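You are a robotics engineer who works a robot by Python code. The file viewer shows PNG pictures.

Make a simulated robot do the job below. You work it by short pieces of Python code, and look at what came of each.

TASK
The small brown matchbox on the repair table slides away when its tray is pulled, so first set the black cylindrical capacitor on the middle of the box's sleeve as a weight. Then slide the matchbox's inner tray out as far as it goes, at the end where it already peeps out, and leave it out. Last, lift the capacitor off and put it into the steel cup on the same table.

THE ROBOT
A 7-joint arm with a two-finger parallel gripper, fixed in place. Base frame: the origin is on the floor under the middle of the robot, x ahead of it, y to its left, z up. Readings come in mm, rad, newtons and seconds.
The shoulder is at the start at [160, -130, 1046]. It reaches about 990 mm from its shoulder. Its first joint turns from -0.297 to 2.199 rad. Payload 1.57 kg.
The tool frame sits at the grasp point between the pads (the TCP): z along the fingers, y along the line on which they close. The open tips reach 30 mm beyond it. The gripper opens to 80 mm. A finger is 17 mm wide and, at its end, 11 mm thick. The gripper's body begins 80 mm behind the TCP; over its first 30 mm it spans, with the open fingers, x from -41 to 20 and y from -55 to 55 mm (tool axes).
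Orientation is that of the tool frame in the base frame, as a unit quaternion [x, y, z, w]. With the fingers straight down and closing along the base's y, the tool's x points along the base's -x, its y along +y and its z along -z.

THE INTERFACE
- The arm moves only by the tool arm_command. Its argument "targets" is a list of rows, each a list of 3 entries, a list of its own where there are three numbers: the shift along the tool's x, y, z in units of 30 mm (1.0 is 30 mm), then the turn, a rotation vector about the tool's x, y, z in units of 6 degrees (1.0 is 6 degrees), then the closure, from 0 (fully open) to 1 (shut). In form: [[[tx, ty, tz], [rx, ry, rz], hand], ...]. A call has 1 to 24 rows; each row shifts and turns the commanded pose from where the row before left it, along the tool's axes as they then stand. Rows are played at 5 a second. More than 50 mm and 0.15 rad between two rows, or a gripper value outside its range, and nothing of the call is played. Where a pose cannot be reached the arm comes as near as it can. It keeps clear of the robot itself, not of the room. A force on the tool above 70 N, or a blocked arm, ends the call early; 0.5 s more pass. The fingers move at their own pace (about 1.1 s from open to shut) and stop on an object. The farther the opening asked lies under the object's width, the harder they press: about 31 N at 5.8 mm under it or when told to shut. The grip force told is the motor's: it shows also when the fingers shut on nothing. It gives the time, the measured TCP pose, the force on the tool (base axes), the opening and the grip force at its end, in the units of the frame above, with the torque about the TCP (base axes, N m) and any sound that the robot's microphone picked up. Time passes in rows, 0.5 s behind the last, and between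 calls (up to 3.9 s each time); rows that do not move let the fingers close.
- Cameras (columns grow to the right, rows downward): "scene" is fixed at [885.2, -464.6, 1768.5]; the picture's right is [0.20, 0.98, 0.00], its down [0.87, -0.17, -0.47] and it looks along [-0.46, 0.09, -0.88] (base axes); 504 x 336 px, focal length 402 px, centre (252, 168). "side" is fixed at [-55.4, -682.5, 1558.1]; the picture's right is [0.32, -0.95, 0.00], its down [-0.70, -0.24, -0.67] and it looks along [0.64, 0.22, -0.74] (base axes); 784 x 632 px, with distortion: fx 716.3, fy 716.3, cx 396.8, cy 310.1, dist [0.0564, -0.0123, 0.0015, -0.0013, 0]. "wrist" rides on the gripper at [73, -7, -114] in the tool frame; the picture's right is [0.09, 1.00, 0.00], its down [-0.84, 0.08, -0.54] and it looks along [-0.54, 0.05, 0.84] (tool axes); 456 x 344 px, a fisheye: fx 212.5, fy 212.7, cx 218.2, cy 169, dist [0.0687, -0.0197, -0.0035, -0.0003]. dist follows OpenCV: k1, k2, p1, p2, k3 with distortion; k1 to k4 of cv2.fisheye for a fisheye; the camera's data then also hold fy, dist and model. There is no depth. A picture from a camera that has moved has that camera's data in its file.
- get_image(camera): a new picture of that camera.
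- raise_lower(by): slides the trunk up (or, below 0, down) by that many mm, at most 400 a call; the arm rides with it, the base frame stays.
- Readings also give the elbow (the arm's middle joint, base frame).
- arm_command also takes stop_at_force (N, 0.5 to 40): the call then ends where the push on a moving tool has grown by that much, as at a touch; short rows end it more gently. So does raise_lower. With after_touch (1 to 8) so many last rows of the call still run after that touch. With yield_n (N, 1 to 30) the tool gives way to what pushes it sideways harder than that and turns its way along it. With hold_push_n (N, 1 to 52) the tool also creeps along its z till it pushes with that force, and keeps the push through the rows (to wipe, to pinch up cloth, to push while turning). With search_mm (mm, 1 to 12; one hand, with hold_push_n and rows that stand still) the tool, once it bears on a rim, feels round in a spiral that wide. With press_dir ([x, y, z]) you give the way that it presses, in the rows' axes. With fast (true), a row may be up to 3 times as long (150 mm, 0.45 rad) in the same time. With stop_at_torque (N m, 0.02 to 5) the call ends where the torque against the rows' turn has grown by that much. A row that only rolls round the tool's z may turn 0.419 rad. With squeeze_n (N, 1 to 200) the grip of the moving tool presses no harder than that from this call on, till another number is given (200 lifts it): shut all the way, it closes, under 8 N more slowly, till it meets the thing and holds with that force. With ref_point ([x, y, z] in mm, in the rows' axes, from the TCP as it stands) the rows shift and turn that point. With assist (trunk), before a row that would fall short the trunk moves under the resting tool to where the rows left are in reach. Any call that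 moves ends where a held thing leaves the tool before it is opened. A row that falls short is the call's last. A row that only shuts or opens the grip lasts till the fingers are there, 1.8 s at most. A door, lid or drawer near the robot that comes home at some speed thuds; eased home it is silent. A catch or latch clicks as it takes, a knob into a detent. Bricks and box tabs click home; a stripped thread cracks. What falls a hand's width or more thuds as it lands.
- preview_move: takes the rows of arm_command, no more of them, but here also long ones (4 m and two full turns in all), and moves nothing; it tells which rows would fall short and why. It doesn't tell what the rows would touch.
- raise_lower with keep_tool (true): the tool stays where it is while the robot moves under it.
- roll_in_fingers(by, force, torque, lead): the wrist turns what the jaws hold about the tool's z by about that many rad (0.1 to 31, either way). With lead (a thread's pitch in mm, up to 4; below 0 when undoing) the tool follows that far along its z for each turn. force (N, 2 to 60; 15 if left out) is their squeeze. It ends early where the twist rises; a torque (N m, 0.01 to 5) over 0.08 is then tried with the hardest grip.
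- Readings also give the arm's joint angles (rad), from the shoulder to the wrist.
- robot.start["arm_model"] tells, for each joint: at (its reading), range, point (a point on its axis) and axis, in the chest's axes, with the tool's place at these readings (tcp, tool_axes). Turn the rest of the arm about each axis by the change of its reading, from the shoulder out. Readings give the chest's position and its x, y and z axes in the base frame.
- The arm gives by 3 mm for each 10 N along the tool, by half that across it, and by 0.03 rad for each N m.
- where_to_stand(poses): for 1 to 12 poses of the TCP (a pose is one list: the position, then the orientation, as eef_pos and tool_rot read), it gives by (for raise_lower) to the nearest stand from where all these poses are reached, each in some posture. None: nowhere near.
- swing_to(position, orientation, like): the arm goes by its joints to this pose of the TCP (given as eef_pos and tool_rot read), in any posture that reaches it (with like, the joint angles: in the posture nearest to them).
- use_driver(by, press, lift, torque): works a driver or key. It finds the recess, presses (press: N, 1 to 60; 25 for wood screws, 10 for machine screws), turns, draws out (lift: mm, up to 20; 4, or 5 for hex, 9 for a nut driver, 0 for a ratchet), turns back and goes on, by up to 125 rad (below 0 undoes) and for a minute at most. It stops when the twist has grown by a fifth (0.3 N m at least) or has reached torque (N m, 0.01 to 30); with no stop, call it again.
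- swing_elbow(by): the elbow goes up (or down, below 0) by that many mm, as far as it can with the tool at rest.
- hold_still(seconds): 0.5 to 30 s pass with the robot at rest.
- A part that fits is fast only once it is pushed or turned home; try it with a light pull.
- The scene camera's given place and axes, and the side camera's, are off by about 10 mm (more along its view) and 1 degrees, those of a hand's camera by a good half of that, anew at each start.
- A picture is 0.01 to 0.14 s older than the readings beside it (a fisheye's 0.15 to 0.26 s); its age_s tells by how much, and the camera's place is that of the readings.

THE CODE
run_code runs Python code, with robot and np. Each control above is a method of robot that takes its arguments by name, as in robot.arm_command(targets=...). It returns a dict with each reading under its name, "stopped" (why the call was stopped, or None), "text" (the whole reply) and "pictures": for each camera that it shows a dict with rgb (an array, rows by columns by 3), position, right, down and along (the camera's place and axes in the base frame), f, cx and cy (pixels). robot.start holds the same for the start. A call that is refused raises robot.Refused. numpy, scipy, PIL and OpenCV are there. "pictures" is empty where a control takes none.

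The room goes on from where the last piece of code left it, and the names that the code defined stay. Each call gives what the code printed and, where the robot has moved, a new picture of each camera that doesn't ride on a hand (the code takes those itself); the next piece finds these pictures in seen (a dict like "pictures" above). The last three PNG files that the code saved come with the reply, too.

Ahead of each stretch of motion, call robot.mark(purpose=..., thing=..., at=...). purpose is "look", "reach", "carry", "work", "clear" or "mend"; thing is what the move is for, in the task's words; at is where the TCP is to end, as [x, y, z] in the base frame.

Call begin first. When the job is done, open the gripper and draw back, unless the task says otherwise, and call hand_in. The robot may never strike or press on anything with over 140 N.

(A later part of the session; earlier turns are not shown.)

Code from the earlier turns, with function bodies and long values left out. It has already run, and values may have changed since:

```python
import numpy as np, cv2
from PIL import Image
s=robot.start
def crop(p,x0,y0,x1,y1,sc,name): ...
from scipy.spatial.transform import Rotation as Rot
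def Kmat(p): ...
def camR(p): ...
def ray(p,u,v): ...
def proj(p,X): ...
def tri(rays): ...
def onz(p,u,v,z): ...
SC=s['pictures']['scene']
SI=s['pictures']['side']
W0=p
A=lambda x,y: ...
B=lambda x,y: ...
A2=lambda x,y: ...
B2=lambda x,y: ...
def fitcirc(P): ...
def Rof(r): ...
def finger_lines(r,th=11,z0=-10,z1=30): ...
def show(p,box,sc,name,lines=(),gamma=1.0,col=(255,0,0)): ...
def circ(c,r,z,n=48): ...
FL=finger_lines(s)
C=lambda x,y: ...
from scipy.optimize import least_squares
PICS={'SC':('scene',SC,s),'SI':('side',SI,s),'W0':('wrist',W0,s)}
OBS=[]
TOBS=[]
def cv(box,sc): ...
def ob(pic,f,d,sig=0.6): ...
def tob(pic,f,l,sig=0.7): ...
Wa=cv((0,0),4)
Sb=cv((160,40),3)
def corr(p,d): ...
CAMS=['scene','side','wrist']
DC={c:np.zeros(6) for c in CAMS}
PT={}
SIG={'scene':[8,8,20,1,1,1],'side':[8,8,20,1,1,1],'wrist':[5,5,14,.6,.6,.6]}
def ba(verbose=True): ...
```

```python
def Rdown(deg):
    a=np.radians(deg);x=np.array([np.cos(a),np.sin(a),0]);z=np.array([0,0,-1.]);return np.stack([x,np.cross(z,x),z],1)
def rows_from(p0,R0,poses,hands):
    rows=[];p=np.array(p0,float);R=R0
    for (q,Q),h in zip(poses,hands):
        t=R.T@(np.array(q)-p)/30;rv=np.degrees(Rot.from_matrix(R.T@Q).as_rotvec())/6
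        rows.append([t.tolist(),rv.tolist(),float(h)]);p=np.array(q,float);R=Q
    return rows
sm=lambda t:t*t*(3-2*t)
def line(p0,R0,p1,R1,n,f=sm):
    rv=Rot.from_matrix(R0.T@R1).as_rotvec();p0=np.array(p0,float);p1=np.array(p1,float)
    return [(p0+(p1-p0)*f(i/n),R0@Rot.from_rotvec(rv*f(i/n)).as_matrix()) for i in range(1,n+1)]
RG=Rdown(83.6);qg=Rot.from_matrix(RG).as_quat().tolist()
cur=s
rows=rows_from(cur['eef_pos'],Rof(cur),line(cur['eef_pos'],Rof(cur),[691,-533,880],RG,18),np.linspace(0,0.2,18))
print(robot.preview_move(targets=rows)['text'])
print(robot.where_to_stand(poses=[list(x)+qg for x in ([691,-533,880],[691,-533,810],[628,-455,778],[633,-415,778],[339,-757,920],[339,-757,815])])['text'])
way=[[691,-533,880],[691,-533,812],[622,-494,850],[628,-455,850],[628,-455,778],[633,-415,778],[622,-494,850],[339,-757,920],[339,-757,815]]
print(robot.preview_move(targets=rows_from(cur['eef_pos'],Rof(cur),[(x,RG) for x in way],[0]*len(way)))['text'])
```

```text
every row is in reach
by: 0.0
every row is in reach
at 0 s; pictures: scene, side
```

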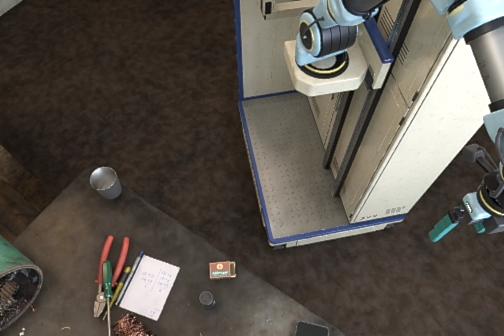

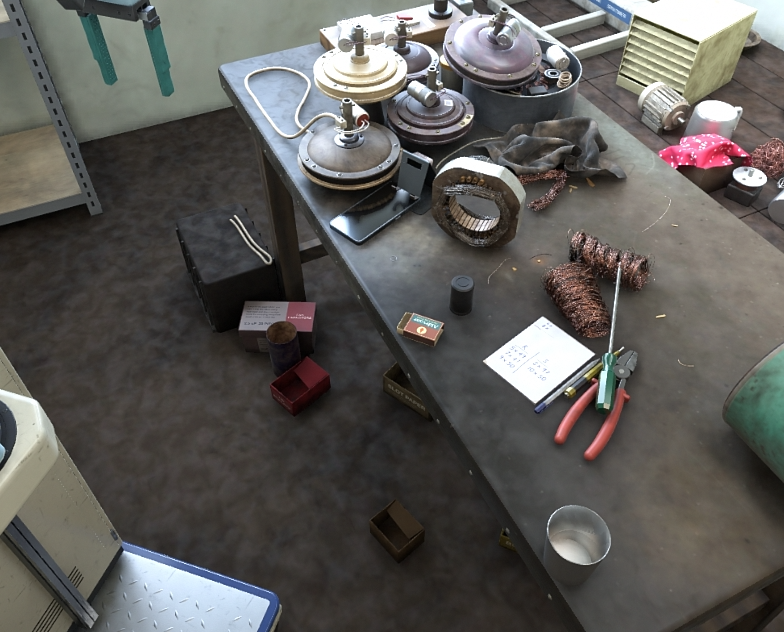

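```python
robot.mark(purpose='reach',thing='black cylindrical capacitor',at=[691,-533,808])
rows=rows_from(cur['eef_pos'],Rof(cur),line(cur['eef_pos'],Rof(cur),[691,-533,872],RG,18),np.linspace(0,0.2,18))
cur=robot.arm_command(targets=rows);print(cur['text'])
def snap(tag):
    out={}
    for c,k in(('scene','SC'),('side','SI'),('wrist','W')):
        p=robot.get_image(camera=c)['pictures'][c];PICS[k+tag]=(c,p,cur);out[k]=p
    return out
def P(k): return corr(PICS[k][1],DC[PICS[k][0]])
snap('1')
def model():
    return [[PT[k] for k in('s00','s10','s11','s01','s00')],[PT[k] for k in('s01','t0','t1','s11')],circ(PT['cap'],17.5,PT['cap'][2]),circ(PT['cup'],33.5,PT['cup'][2])]
show(P('W1'),(0,0,456,344),3,'a.png',finger_lines(cur)+model(),0.8)
show(P('SI1'),(380,180,540,360),6,'b.png',finger_lines(cur)+model(),0.8)
```

```text
time: 4.7
eef_pos: [691.9, -534.4, 873.9]
tool_rot: [0.745, 0.667, 0.001, 0.0]
force: [0.2, -0.7, 0.1]
wrist_torque: [0.0, 0.0, -0.03]
width: 64.8
grasp_force: 0.1
joint angles: [0.499, 0.937, -0.286, 1.216, 0.272, 1.023, 0.866]
elbow: [458.1, -307.6, 1254.8]
joints allow a turn about the tool's z of: [2.443, -4.538]
trunk travel left (down, up): [-621.0, 169.0]
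chest position: [160.4, 0.5, 1045.4]
chest axes: [[1.0, 0.0, -0.0006], [0.0, 1.0, 0.0003], [0.0006, -0.0003, 1.0]]
at 5 s; pictures: scene, side, a.png, b.png
```

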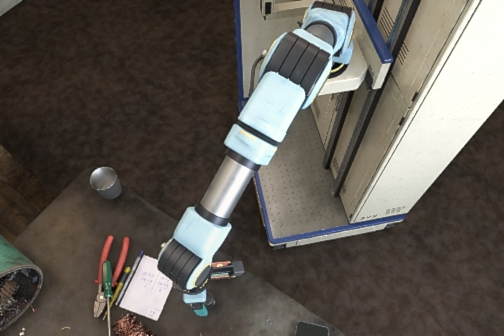

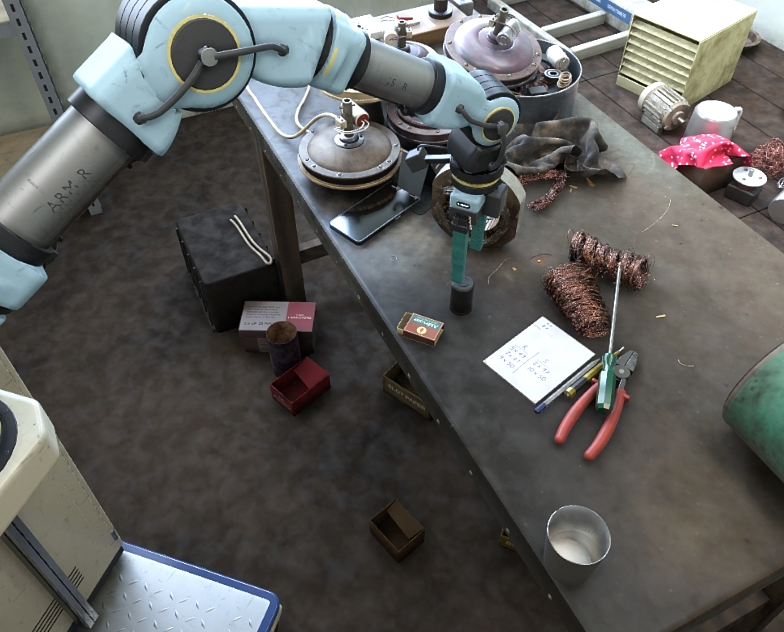

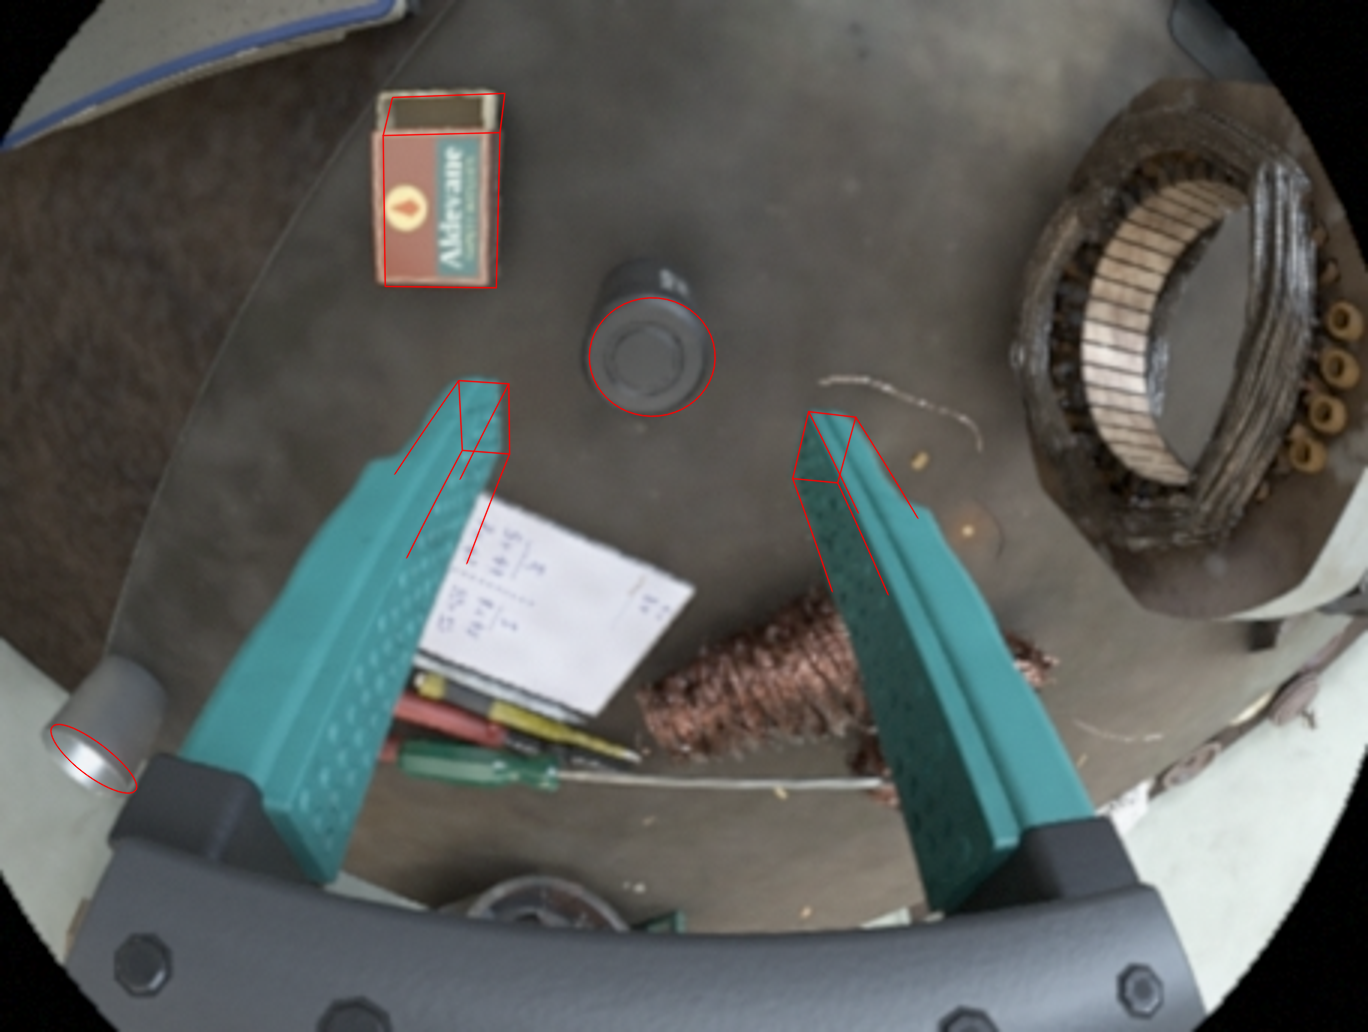

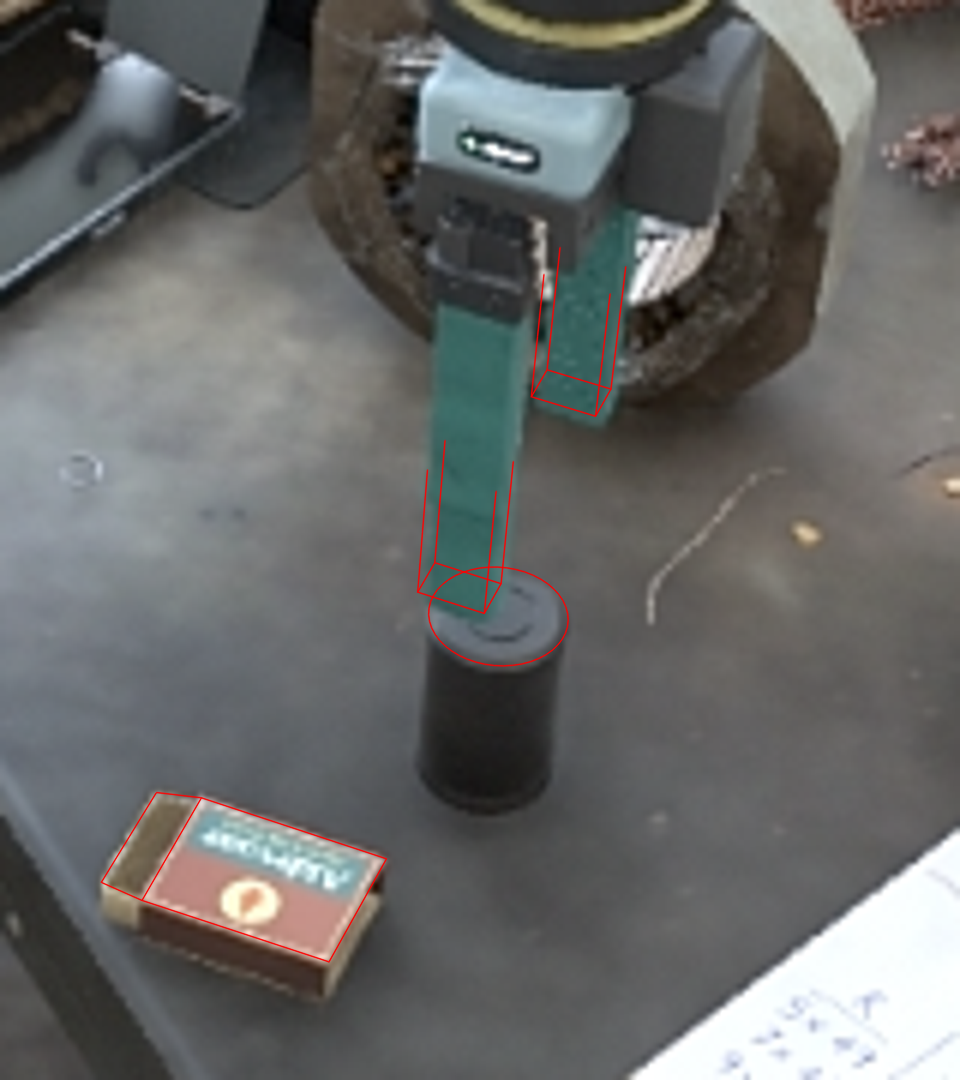

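```python
show(P('W1'),(110,20,250,160),8,'a.png',gamma=0.7)
show(P('SI1'),(390,230,500,355),9,'b.png',gamma=0.7)
show(P('W1'),(0,120,340,290),4,'c.png',gamma=0.7)
```

```text
at 5 s; pictures: a.png, b.png, c.png
```

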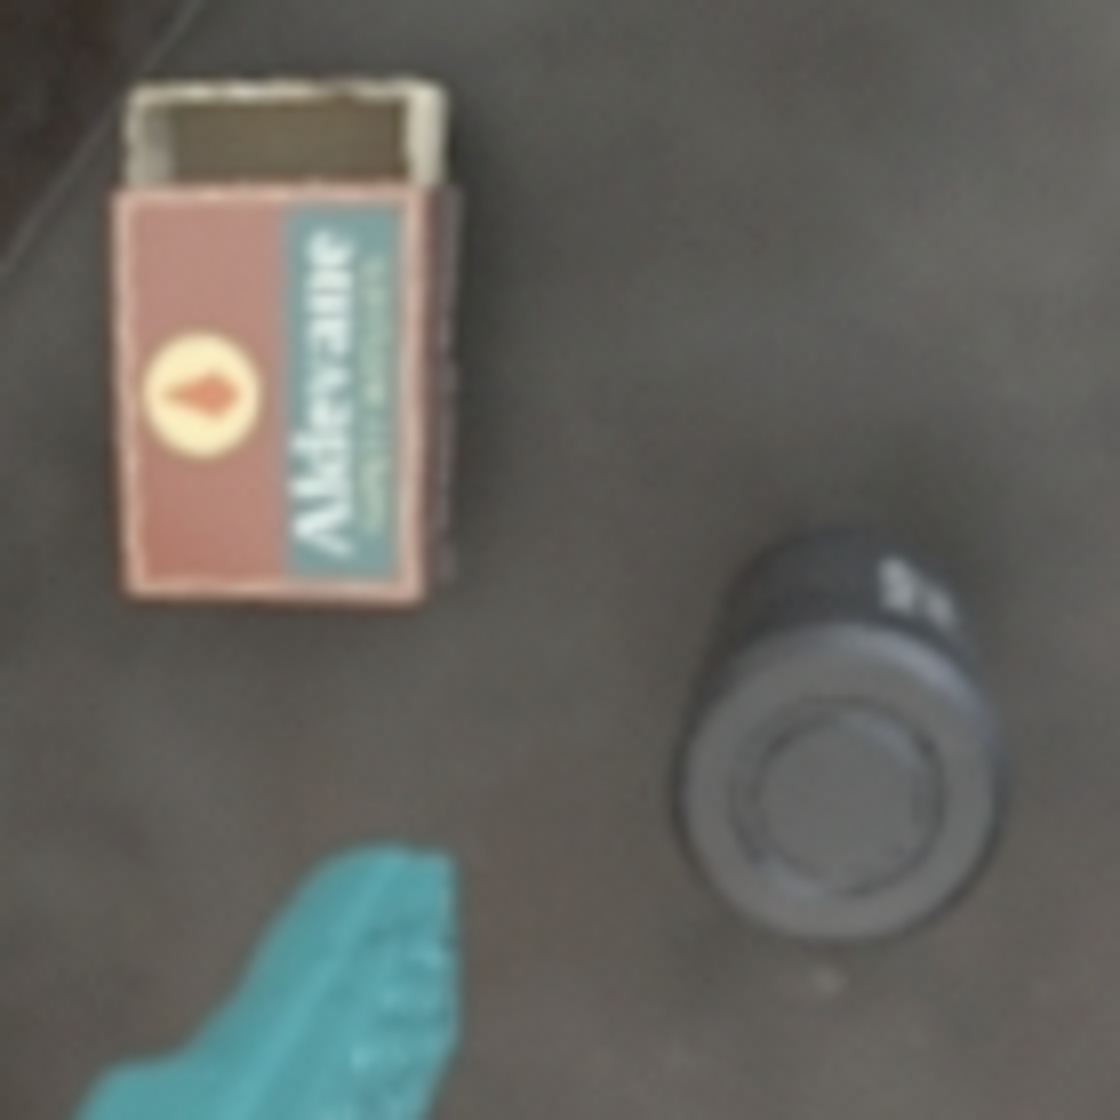

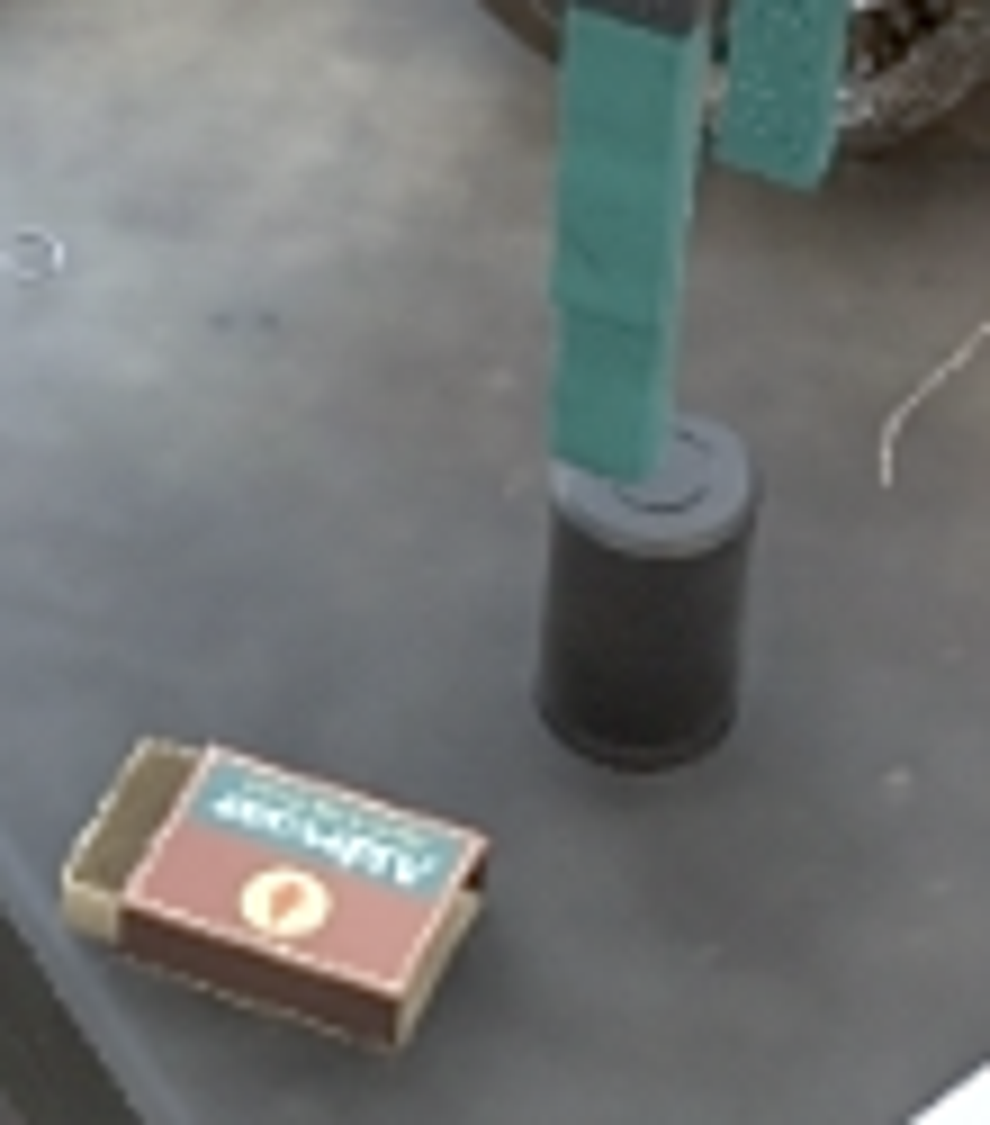

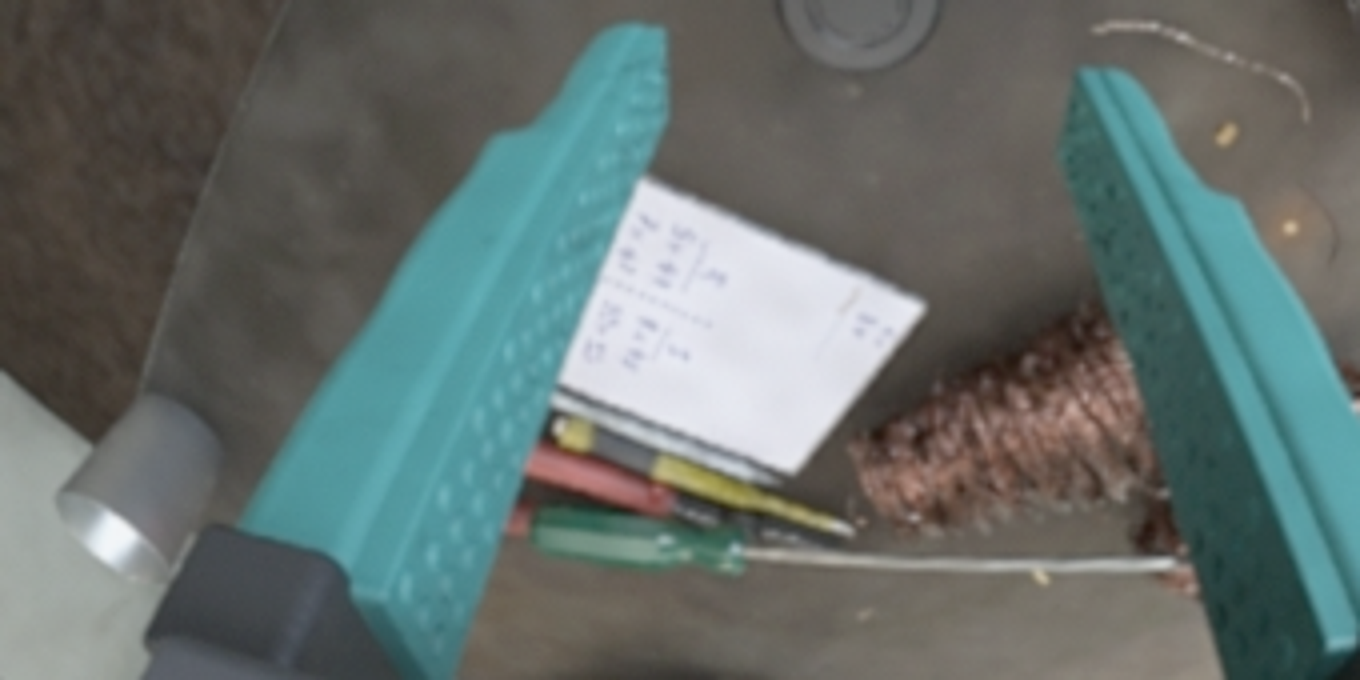

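```python
f=cv((110,20),8)
ob('W1',f,{'s00':(126,601),'s10':(424,607),'s11':(426,185),'s01':(112,190),'t0':(131,87),'t1':(420,82),'cap':(838,795),'logo':(202,395)},0.4)
g=cv((0,120),4)
ob('W1',g,{'p1':(928,304),'p2':(793,475),'cup':(116,537),'c1':(1226,133),'c2':(1290,228),'c3':(1041,577),'w1':(1092,30)},0.6)
ob('SI',C,{'p1':(729,589),'p2':(887,707),'c1':(643,446),'c2':(717,423),'c3':(1082,588),'w1':(566,491)},0.6)
w=cur['width']/2
tob('W1',g,[((8.5,-w,30),(665,27)),((-8.5,-w,30),(668,120)),((8.5,w,30),(1078,69)),((-8.5,w,30),(1058,156))])
h=cv((390,230),9)
tob('SI1',h,[((8.5,w,30),(717,163)),((-8.5,w,30),(815,192))],0.5)
ba()
cen=np.mean([PT[k] for k in('s00','s10','s11','s01')],0);ax=(PT['s01']+PT['s11']-PT['s00']-PT['s10'])/2;sd=(PT['s10']+PT['s11']-PT['s00']-PT['s01'])/2
print(cen,np.linalg.norm(ax),np.linalg.norm(sd),np.degrees(np.arctan2(ax[1],ax[0])),np.degrees(np.arctan2(sd[1],sd[0])))
```

```text
scene [3.62, 5.18, 15.42, 0.43, -0.26, -0.23] [6.7 5.9 3.3 0.3 0.4 0.2]
side [-10.54, -4.87, -6.52, 0.21, 0.52, 0.15] [3.8 4.5 2.3 0.2 0.2 0.1]
wrist [0.97, -1.42, 25.04, -0.12, 0.11, -0.47] [0.4 0.5 0.6 0.2 0.1 0.1]
b0 [1006.   122.8  111.2] [ 6.6  4.2 11.4]
b1 [1119.3  161.1   97.6] [ 8.6  5.2 13.6]
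b2 [1170.7  -32.8  107.7] [ 8.1  3.6 12.3]
b3 [1067.7  -64.5  105.2] [ 6.5  3.1 10.9]
c1 [ 798.7 -592.2  751.7] [1.4 1.1 2.2]
c2 [ 829.4 -627.1  752.5] [1.6 1.2 2.1]
c3 [ 767.  -825.2  753.1] [1.4 1.6 1.8]
cap [ 689.2 -531.4  805.3] [0.4 0.4 1. ]
cup [ 340.2 -753.6  817.9] [1.3 0.9 1.3]
logo [ 613.2 -491.4  764.4] [0.4 0.4 1. ]
p1 [ 708.9 -655.8  752.9] [0.9 1.1 1.6]
p2 [ 657.3 -742.8  753.7] [1.  1.2 1.5]
r0 [ 560.8 -489.2  719.3] [1.4 0.9 1.9]
r1 [ 624.9 -425.1  718.7] [1.4 0.9 1.8]
r10 [1180.8  136.3  728.6] [9.8 5.  8. ]
r2 [ 688.4 -361.9  717.7] [1.4 1.  1.8]
r3 [ 752.2 -298.6  718. ] [1.5 1.  1.9]
r4 [ 815.3 -235.   719.5] [1.6 1.1 2.1]
r6 [ 939.8 -108.6  721.4] [2.7 1.4 3.2]
r7 [1003.5  -45.4  721.2] [3.7 1.7 4. ]
r8 [1063.    16.4  723. ] [5.1 2.4 5.1]
r9 [1125.3   78.2  723.3] [7.3 3.5 6.5]
s00 [ 599.8 -515.6  766. ] [0.5 0.4 1. ]
s01 [ 605.  -465.6  764.8] [0.4 0.4 1. ]
s10 [ 638.  -519.6  764.4] [0.4 0.4 1. ]
s11 [ 642.9 -469.4  764.3] [0.4 0.4 1.1]
slot [ 931.8 -378.2  817.5] [1.9 1.2 2. ]
t0 [ 608.3 -453.7  763.8] [0.4 0.5 1. ]
t1 [ 642.7 -457.4  762.2] [0.4 0.4 1.1]
w1 [ 752.6 -560.2  750.9] [1.  0.9 2. ]
wash [ 758.8 -398.5  752.5] [1.5 1.  1.8]
big residuals [('W0', '[ 8.5 40.  30. ]', array([ 0. , -1.1])), ('W1', '[  8.5 -32.4  30. ]', array([2.4, 0.6])), ('W1', '[ -8.5 -32.4  30. ]', array([2. , 0.9]))]
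[ 621.4 -492.6  764.9] 50.33998711923954 38.29385646286568 84.2191922496153 -5.869140059556989
at 5 s; pictures: none, as the robot has not moved
```

```python
keepT=list(TOBS);keepDC={k:v.copy() for k,v in DC.items()};keepPT=dict(PT)
TOBS[:]=[o for o in keepT if not o[0].startswith('W')]
ba(False);print({k:PT[k] for k in('cap','logo','cup','p1','s00','s11')})
TOBS[:]=[(a,b,c,(1.5 if a.startswith('W') else d)) for a,b,c,d in keepT]
ba(False);print({k:PT[k] for k in('cap','logo','cup','p1','s00','s11')})
for k in('W0','W1'):
    c,p,r=PICS[k];print(Rof(r).T@(p['position']-np.array(r['eef_pos'])),np.round(Rof(r).T@camR(p),4).tolist())
print('cap bottom',[ (z,fitcirc([onz(P('SI'),*B(*q),z) for q in [(625,430),(650,478),(725,503),(795,482),(828,435)]])[:2]) for z in (746,749,752)])
print('cap rim',fitcirc([onz(P('W1'),*f(*q),803.5) for q in [(672,790),(712,892),(835,948),(955,897),(1008,775)]]))
```

```text
scene [3.52, 5.24, 14.24, 0.45, -0.26, -0.21] [6.7 5.9 3.4 0.3 0.4 0.3]
side [-10.42, -3.76, -6.3, 0.29, 0.53, 0.1] [4.2 5.6 2.4 0.3 0.2 0.1]
wrist [1.41, -0.57, 24.1, -0.11, 0.07, -0.45] [1.3 1.3 1.  0.2 0.1 0.2]
big residuals []
{'cap': array([ 689.5, -531.8,  805.9]), 'logo': array([ 613.3, -491.6,  765. ]), 'cup': array([ 340.1, -753.7,  818.9]), 'p1': array([ 709. , -656. ,  753.9]), 's00': array([ 599.8, -515.8,  766.7]), 's11': array([ 643.1, -469.6,  764.7])}
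scene [3.75, 5.2, 15.1, 0.44, -0.26, -0.22] [6.7 5.8 3.3 0.3 0.4 0.2]
side [-10.9, -4.72, -6.49, 0.22, 0.54, 0.14] [3.9 4.6 2.3 0.3 0.2 0.1]
wrist [1.15, -1.37, 24.65, -0.15, 0.1, -0.47] [0.5 0.6 0.7 0.2 0.1 0.1]
big residuals [('W0', '[ 8.5 40.  30. ]', array([-0.4, -1.2])), ('W0', '[-8.5 40.  30. ]', array([-1.1, -0. ])), ('W1', '[  8.5 -32.4  30. ]', array([2.3, 0.6])), ('W1', '[ -8.5 -32.4  30. ]', array([1.9, 0.7])), ('W1', '[-8.5 32.4 30. ]', array([-1.,  0.]))]
{'cap': array([ 689.3, -531.4,  805.4]), 'logo': array([ 613.3, -491.4,  764.5]), 'cup': array([ 340.2, -753.5,  818.2]), 'p1': array([ 709. , -655.8,  753.1]), 's00': array([ 599.8, -515.6,  766.2]), 's11': array([ 643. , -469.4,  764.3])}
[  71.4   -6.1 -115.3] [[0.09, -0.8374, -0.5393], [0.9959, 0.0761, 0.0477], [0.0011, -0.5414, 0.8408]]
[  72.9   -7.6 -116.6] [[0.0912, -0.8365, -0.5403], [0.9958, 0.0759, 0.0509], [-0.0014, -0.5427, 0.8399]]
cap bottom [(746, (array([ 693.4, -530.6]), np.float64(17.58985693603359))), (749, (array([ 690.6, -531.2]), np.float64(17.525509713611157))), (752, (array([ 687.9, -531.7]), np.float64(17.46116249122165)))]
cap rim (array([ 689.3, -531.9]), np.float64(17.152272277497005), array([-0.1,  0.1,  0.3, -0.4,  0.2]))
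at 5 s; pictures: none, as the robot has not moved
```

```python
def go(pts,hands,R1=None,**kw):
    global cur
    R=RG if R1 is None else R1
    if np.isscalar(hands):hands=[hands]*len(pts)
    cur=robot.arm_command(targets=rows_from(cur['eef_pos'],RG,[(q,R) for q in pts],hands),**kw);print(cur['text']);return cur
def seg(a,b,n,f=sm):
    a=np.array(a,float);b=np.array(b,float);return [a+(b-a)*f(i/n) for i in range(1,n+1)]
G=np.array([689.6,-531.9,810])
robot.mark(purpose='reach',thing='black cylindrical capacitor',at=G.tolist())
go(seg(cur['eef_pos'],G,6)+[G,G,G,G],[0.2]*7+[1,1,1],squeeze_n=15)
snap('2')
show(P('W2'),(70,0,330,200),5,'a.png',finger_lines(cur)+model(),0.7)
show(P('SI2'),(390,230,500,355),8,'b.png',finger_lines(cur)+model(),0.7)
```

```text
time: 8.3
eef_pos: [687.1, -532.6, 811.2]
tool_rot: [0.746, 0.666, 0.001, -0.001]
force: [0.2, 1.0, 1.1]
mean force: [0.01, 0.0, 0.02]
wrist_torque: [-0.02, -0.01, 0.0]
width: 33.5
grasp_force: 14.6
joint angles: [0.508, 1.018, -0.267, 1.246, 0.29, 0.918, 0.853]
elbow: [472.0, -313.1, 1225.8]
joints allow a turn about the tool's z of: [2.443, -4.538]
trunk travel left (down, up): [-621.0, 169.0]
chest position: [160.5, 0.5, 1045.4]
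chest axes: [[1.0, 0.0, -0.0006], [0.0, 1.0, 0.0003], [0.0006, -0.0003, 1.0]]
at 8 s; pictures: scene, side, a.png, b.png
```

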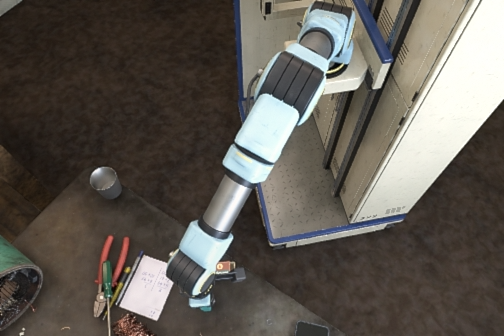

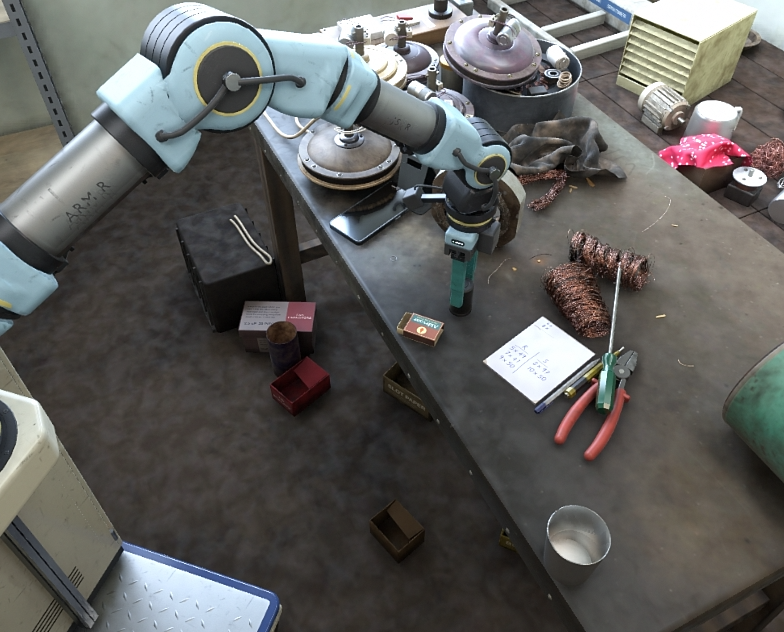

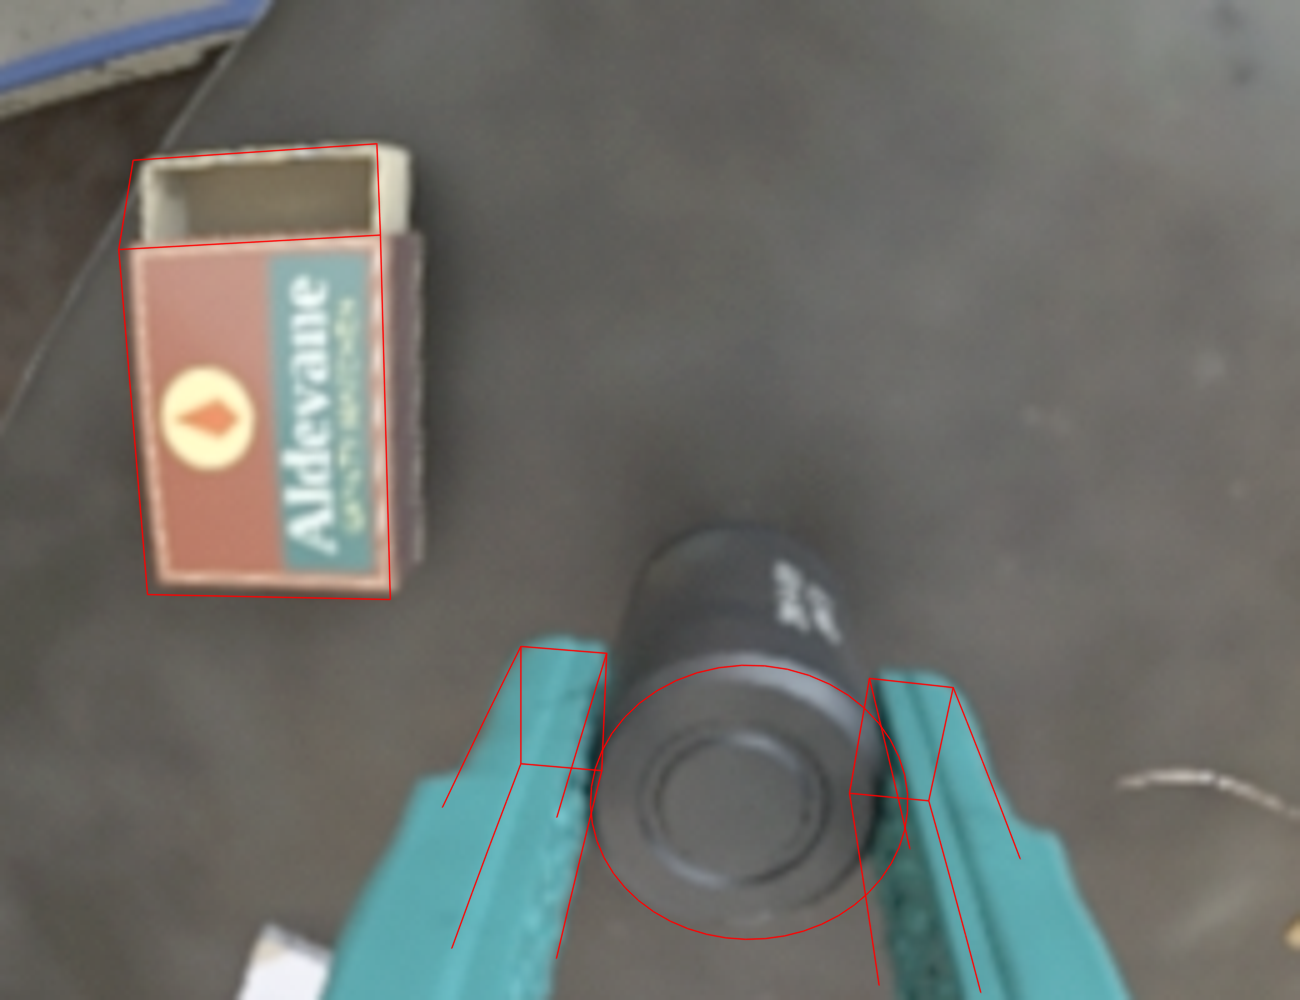

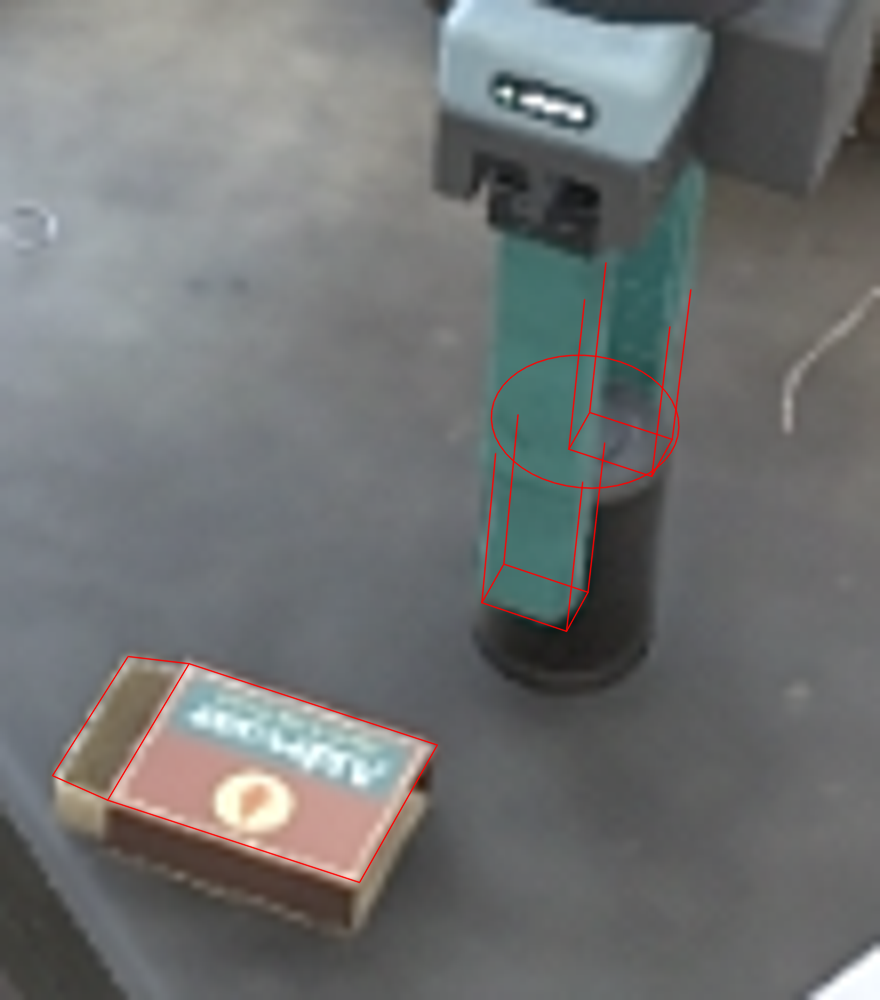

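```python
f2=cv((70,0),5)
c,p,r=PICS['W2'];print(Rof(r).T@(p['position']-np.array(r['eef_pos'])))
for dz in(0,-2,-4):
    cs=[onz(P('W2'),*f2(*q),765+dz) for q in[(153,588),(392,593),(386,232),(126,246)]]
    ct=onz(P('W2'),*f2(734,806),805.4+dz)
    print(dz,np.array(cs).round(1).tolist(),np.mean(cs,0),ct,[round(np.linalg.norm(cs[i]-cs[i-1]),1) for i in range(4)])
    print(' cap bottom',fitcirc([onz(P('W2'),*f2(*q),750.5+dz) for q in[(645,565),(680,535),(735,523),(790,533),(830,560)]])[:2])
```

```text
[  73.2   -6.3 -115.9]
0 [[600.4, -515.1, 765.0], [638.7, -518.5, 765.0], [644.1, -469.1, 765.0], [606.4, -465.3, 765.0]] [ 622.4 -492.   765. ] [ 687.7 -530.6  805.4] [np.float64(50.1), np.float64(38.5), np.float64(49.7), np.float64(37.9)]
 cap bottom (array([ 687.8, -532.8]), np.float64(18.886023359673114))
-2 [[599.1, -515.7, 763.0], [638.0, -519.2, 763.0], [643.4, -469.1, 763.0], [605.2, -465.2, 763.0]] [ 621.4 -492.3  763. ] [ 687.7 -531.8  803.4] [np.float64(50.8), np.float64(39.0), np.float64(50.4), np.float64(38.4)]
 cap bottom (array([ 687.8, -533.6]), np.float64(19.129278403149993))
-4 [[597.8, -516.3, 761.0], [637.3, -519.8, 761.0], [642.8, -469.1, 761.0], [604.0, -465.1, 761.0]] [ 620.5 -492.6  761. ] [ 687.7 -532.9  801.4] [np.float64(51.5), np.float64(39.6), np.float64(51.1), np.float64(39.0)]
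 cap bottom (array([ 687.8, -534.4]), np.float64(19.372533446689538))
at 8 s; pictures: none, as the robot has not moved
```

```python
est=np.array([688.0,-532.2,811.0])
def go(pts,hands,**kw):
    global cur,est
    if np.isscalar(hands):hands=[hands]*len(pts)
    cur=robot.arm_command(targets=rows_from(est,RG,[(q,RG) for q in pts],hands),**kw)
    print({k:cur.get(k) for k in('stopped','time','eef_pos','tool_rot','force','mean force','wrist_torque','width','grasp_force')},[l for l in cur['text'].splitlines() if 'sound' in l or 'heard' in l])
    est=np.array(cur['eef_pos'],float) if cur['stopped'] else np.array(pts[-1],float)
    print('reading - est',np.array(cur['eef_pos'])-est);return cur
from math import comb
def bez(cp,n,f=sm):
    cp=np.array(cp,float);m=len(cp)-1
    return [sum(comb(m,k)*f(i/n)**k*(1-f(i/n))**(m-k)*cp[k] for k in range(m+1)) for i in range(1,n+1)]
Z=np.array([0,0,1.])
T=est+[-65.9,39.2,21]
robot.mark(purpose='carry',thing='black cylindrical capacitor',at=(T-6*Z).tolist())
go(bez([est,est+45*Z,T+25*Z,T],9)+[T,T],1)
snap('3')
show(P('W3'),(110,20,330,200),5,'a.png',model()[:2],0.7)
show(P('SI3'),(380,250,480,360),9,'b.png',[circ([621.5,-492.5],17.5,771)],0.7)
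```

```text
{'stopped': None, 'time': 10.9, 'eef_pos': [621.9, -491.8, 831.5], 'tool_rot': [0.746, 0.666, 0.001, -0.002], 'force': [-0.2, 0.1, -0.9], 'mean force': [0.08, -0.34, -0.66], 'wrist_torque': [0.01, 0.02, 0.01], 'width': 33.5, 'grasp_force': 14.8} []
reading - est [-0.2  1.2 -0.5]
at 11 s; pictures: scene, side, a.png, b.png
```

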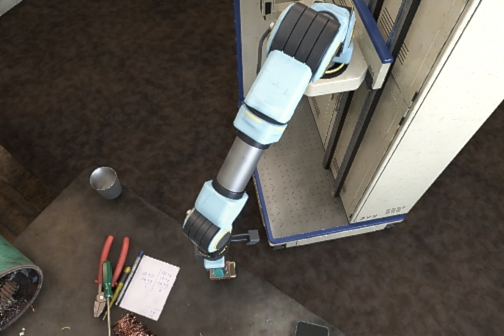

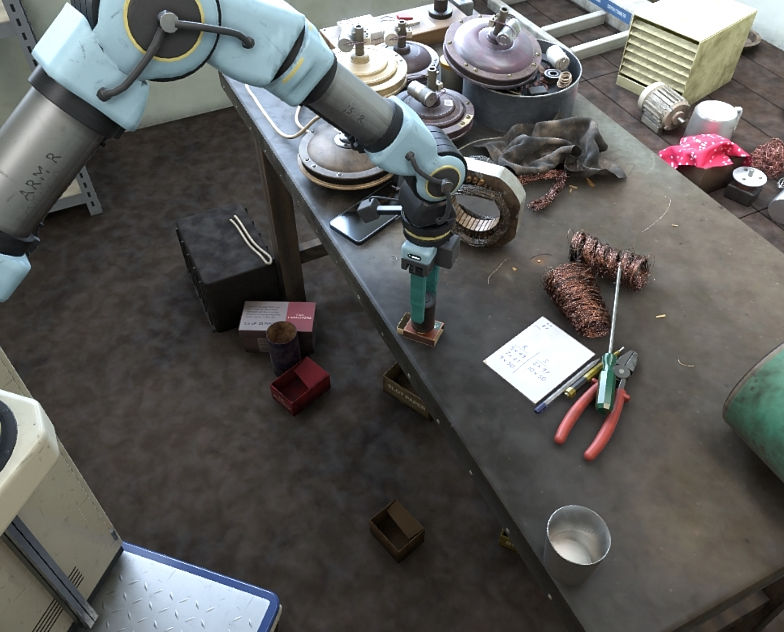

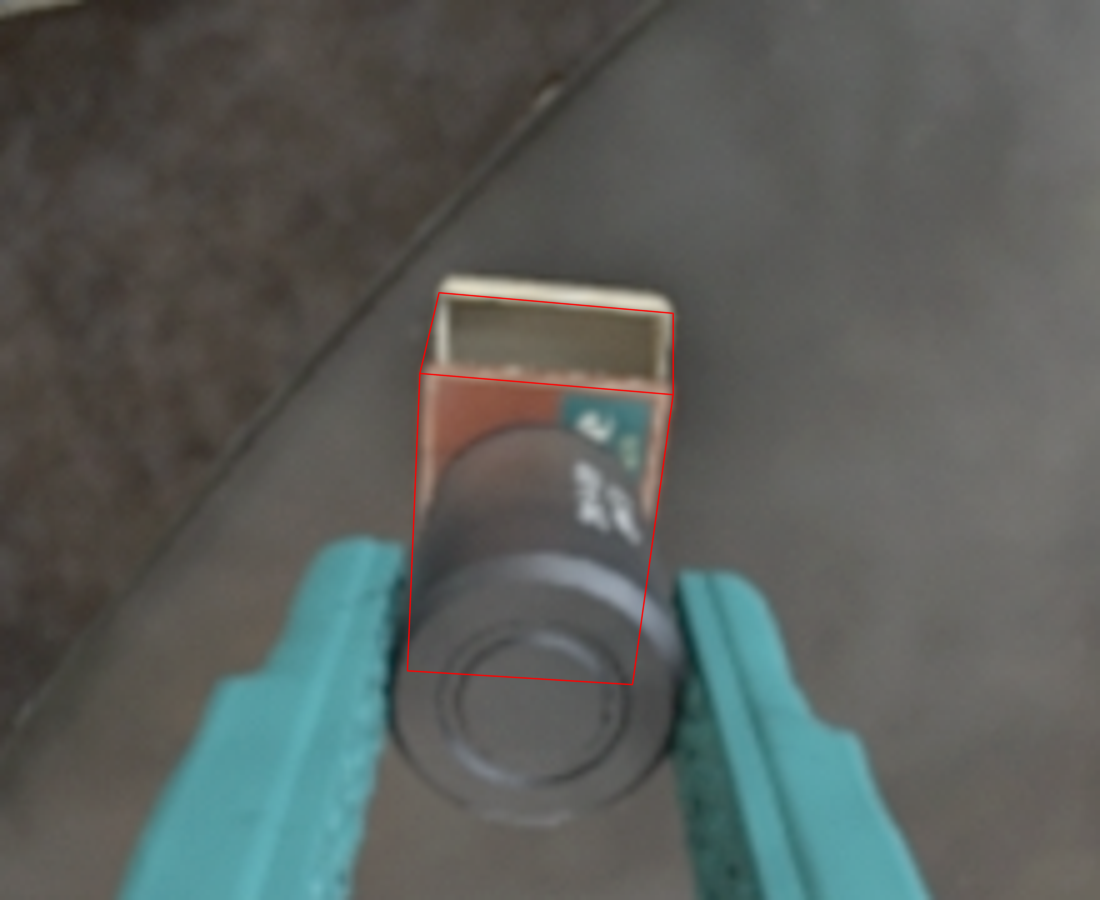

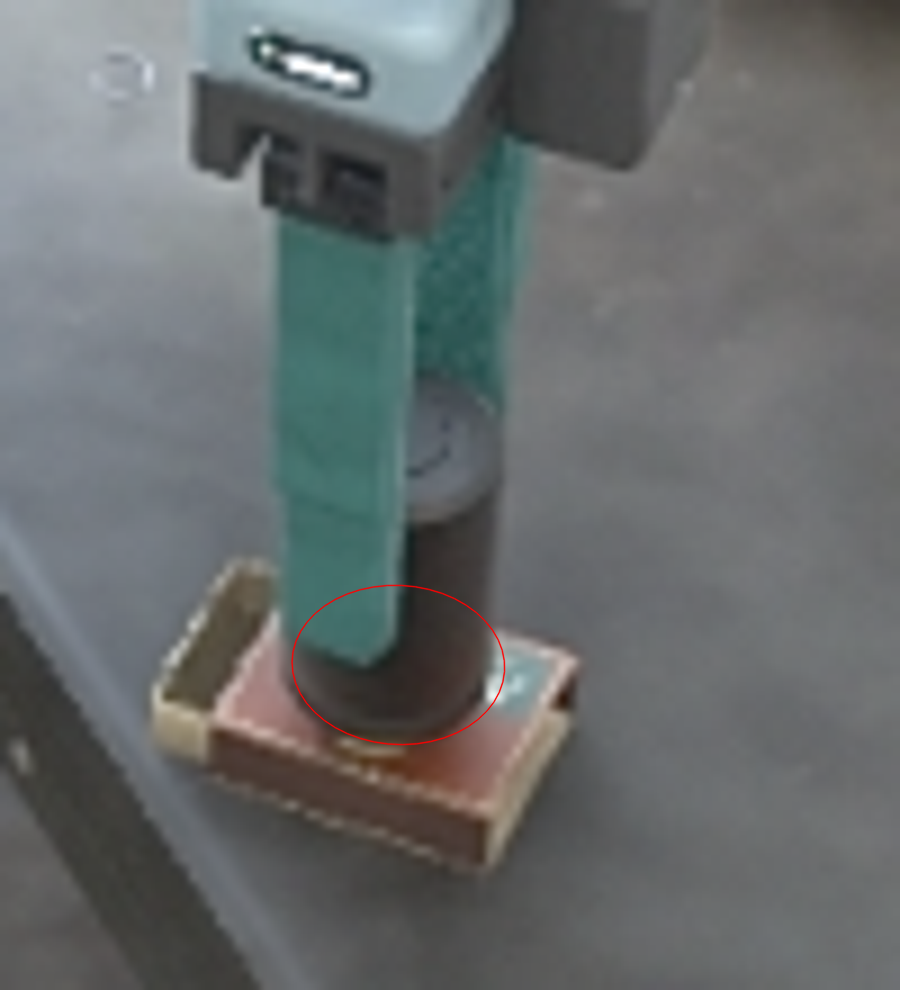

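```python
U=RG[:,0];V=RG[:,1]
T=est-1.8*U
robot.mark(purpose='carry',thing='black cylindrical capacitor',at=(T-6*Z).tolist())
go([est-1.0*U-2*Z,T-4*Z,T-5*Z,T-6*Z,T-6.7*Z,T-7.4*Z,T-8*Z],1,stop_at_force=2.0)
snap('4')
show(P('W4'),(110,20,330,200),5,'a.png',model()[:2],0.7)
show(P('SI4'),(380,250,480,360),9,'b.png',[circ([621.5,-492.5],17.5,765)],0.7)
```

```text
{'stopped': "stopped in row 5: the force on the tool changed by as much as was asked; the commanded pose now lies on the row's line, as far along as the tool got", 'time': 12.4, 'eef_pos': [623.5, -493.7, 827.0], 'tool_rot': [0.746, 0.666, 0.001, -0.002], 'force': [-0.9, 1.2, -0.7], 'mean force': None, 'wrist_torque': [0.0, -0.02, 0.01], 'width': 33.5, 'grasp_force': 14.6} []
reading - est [0. 0. 0.]
at 12 s; pictures: scene, side, a.png, b.png
```

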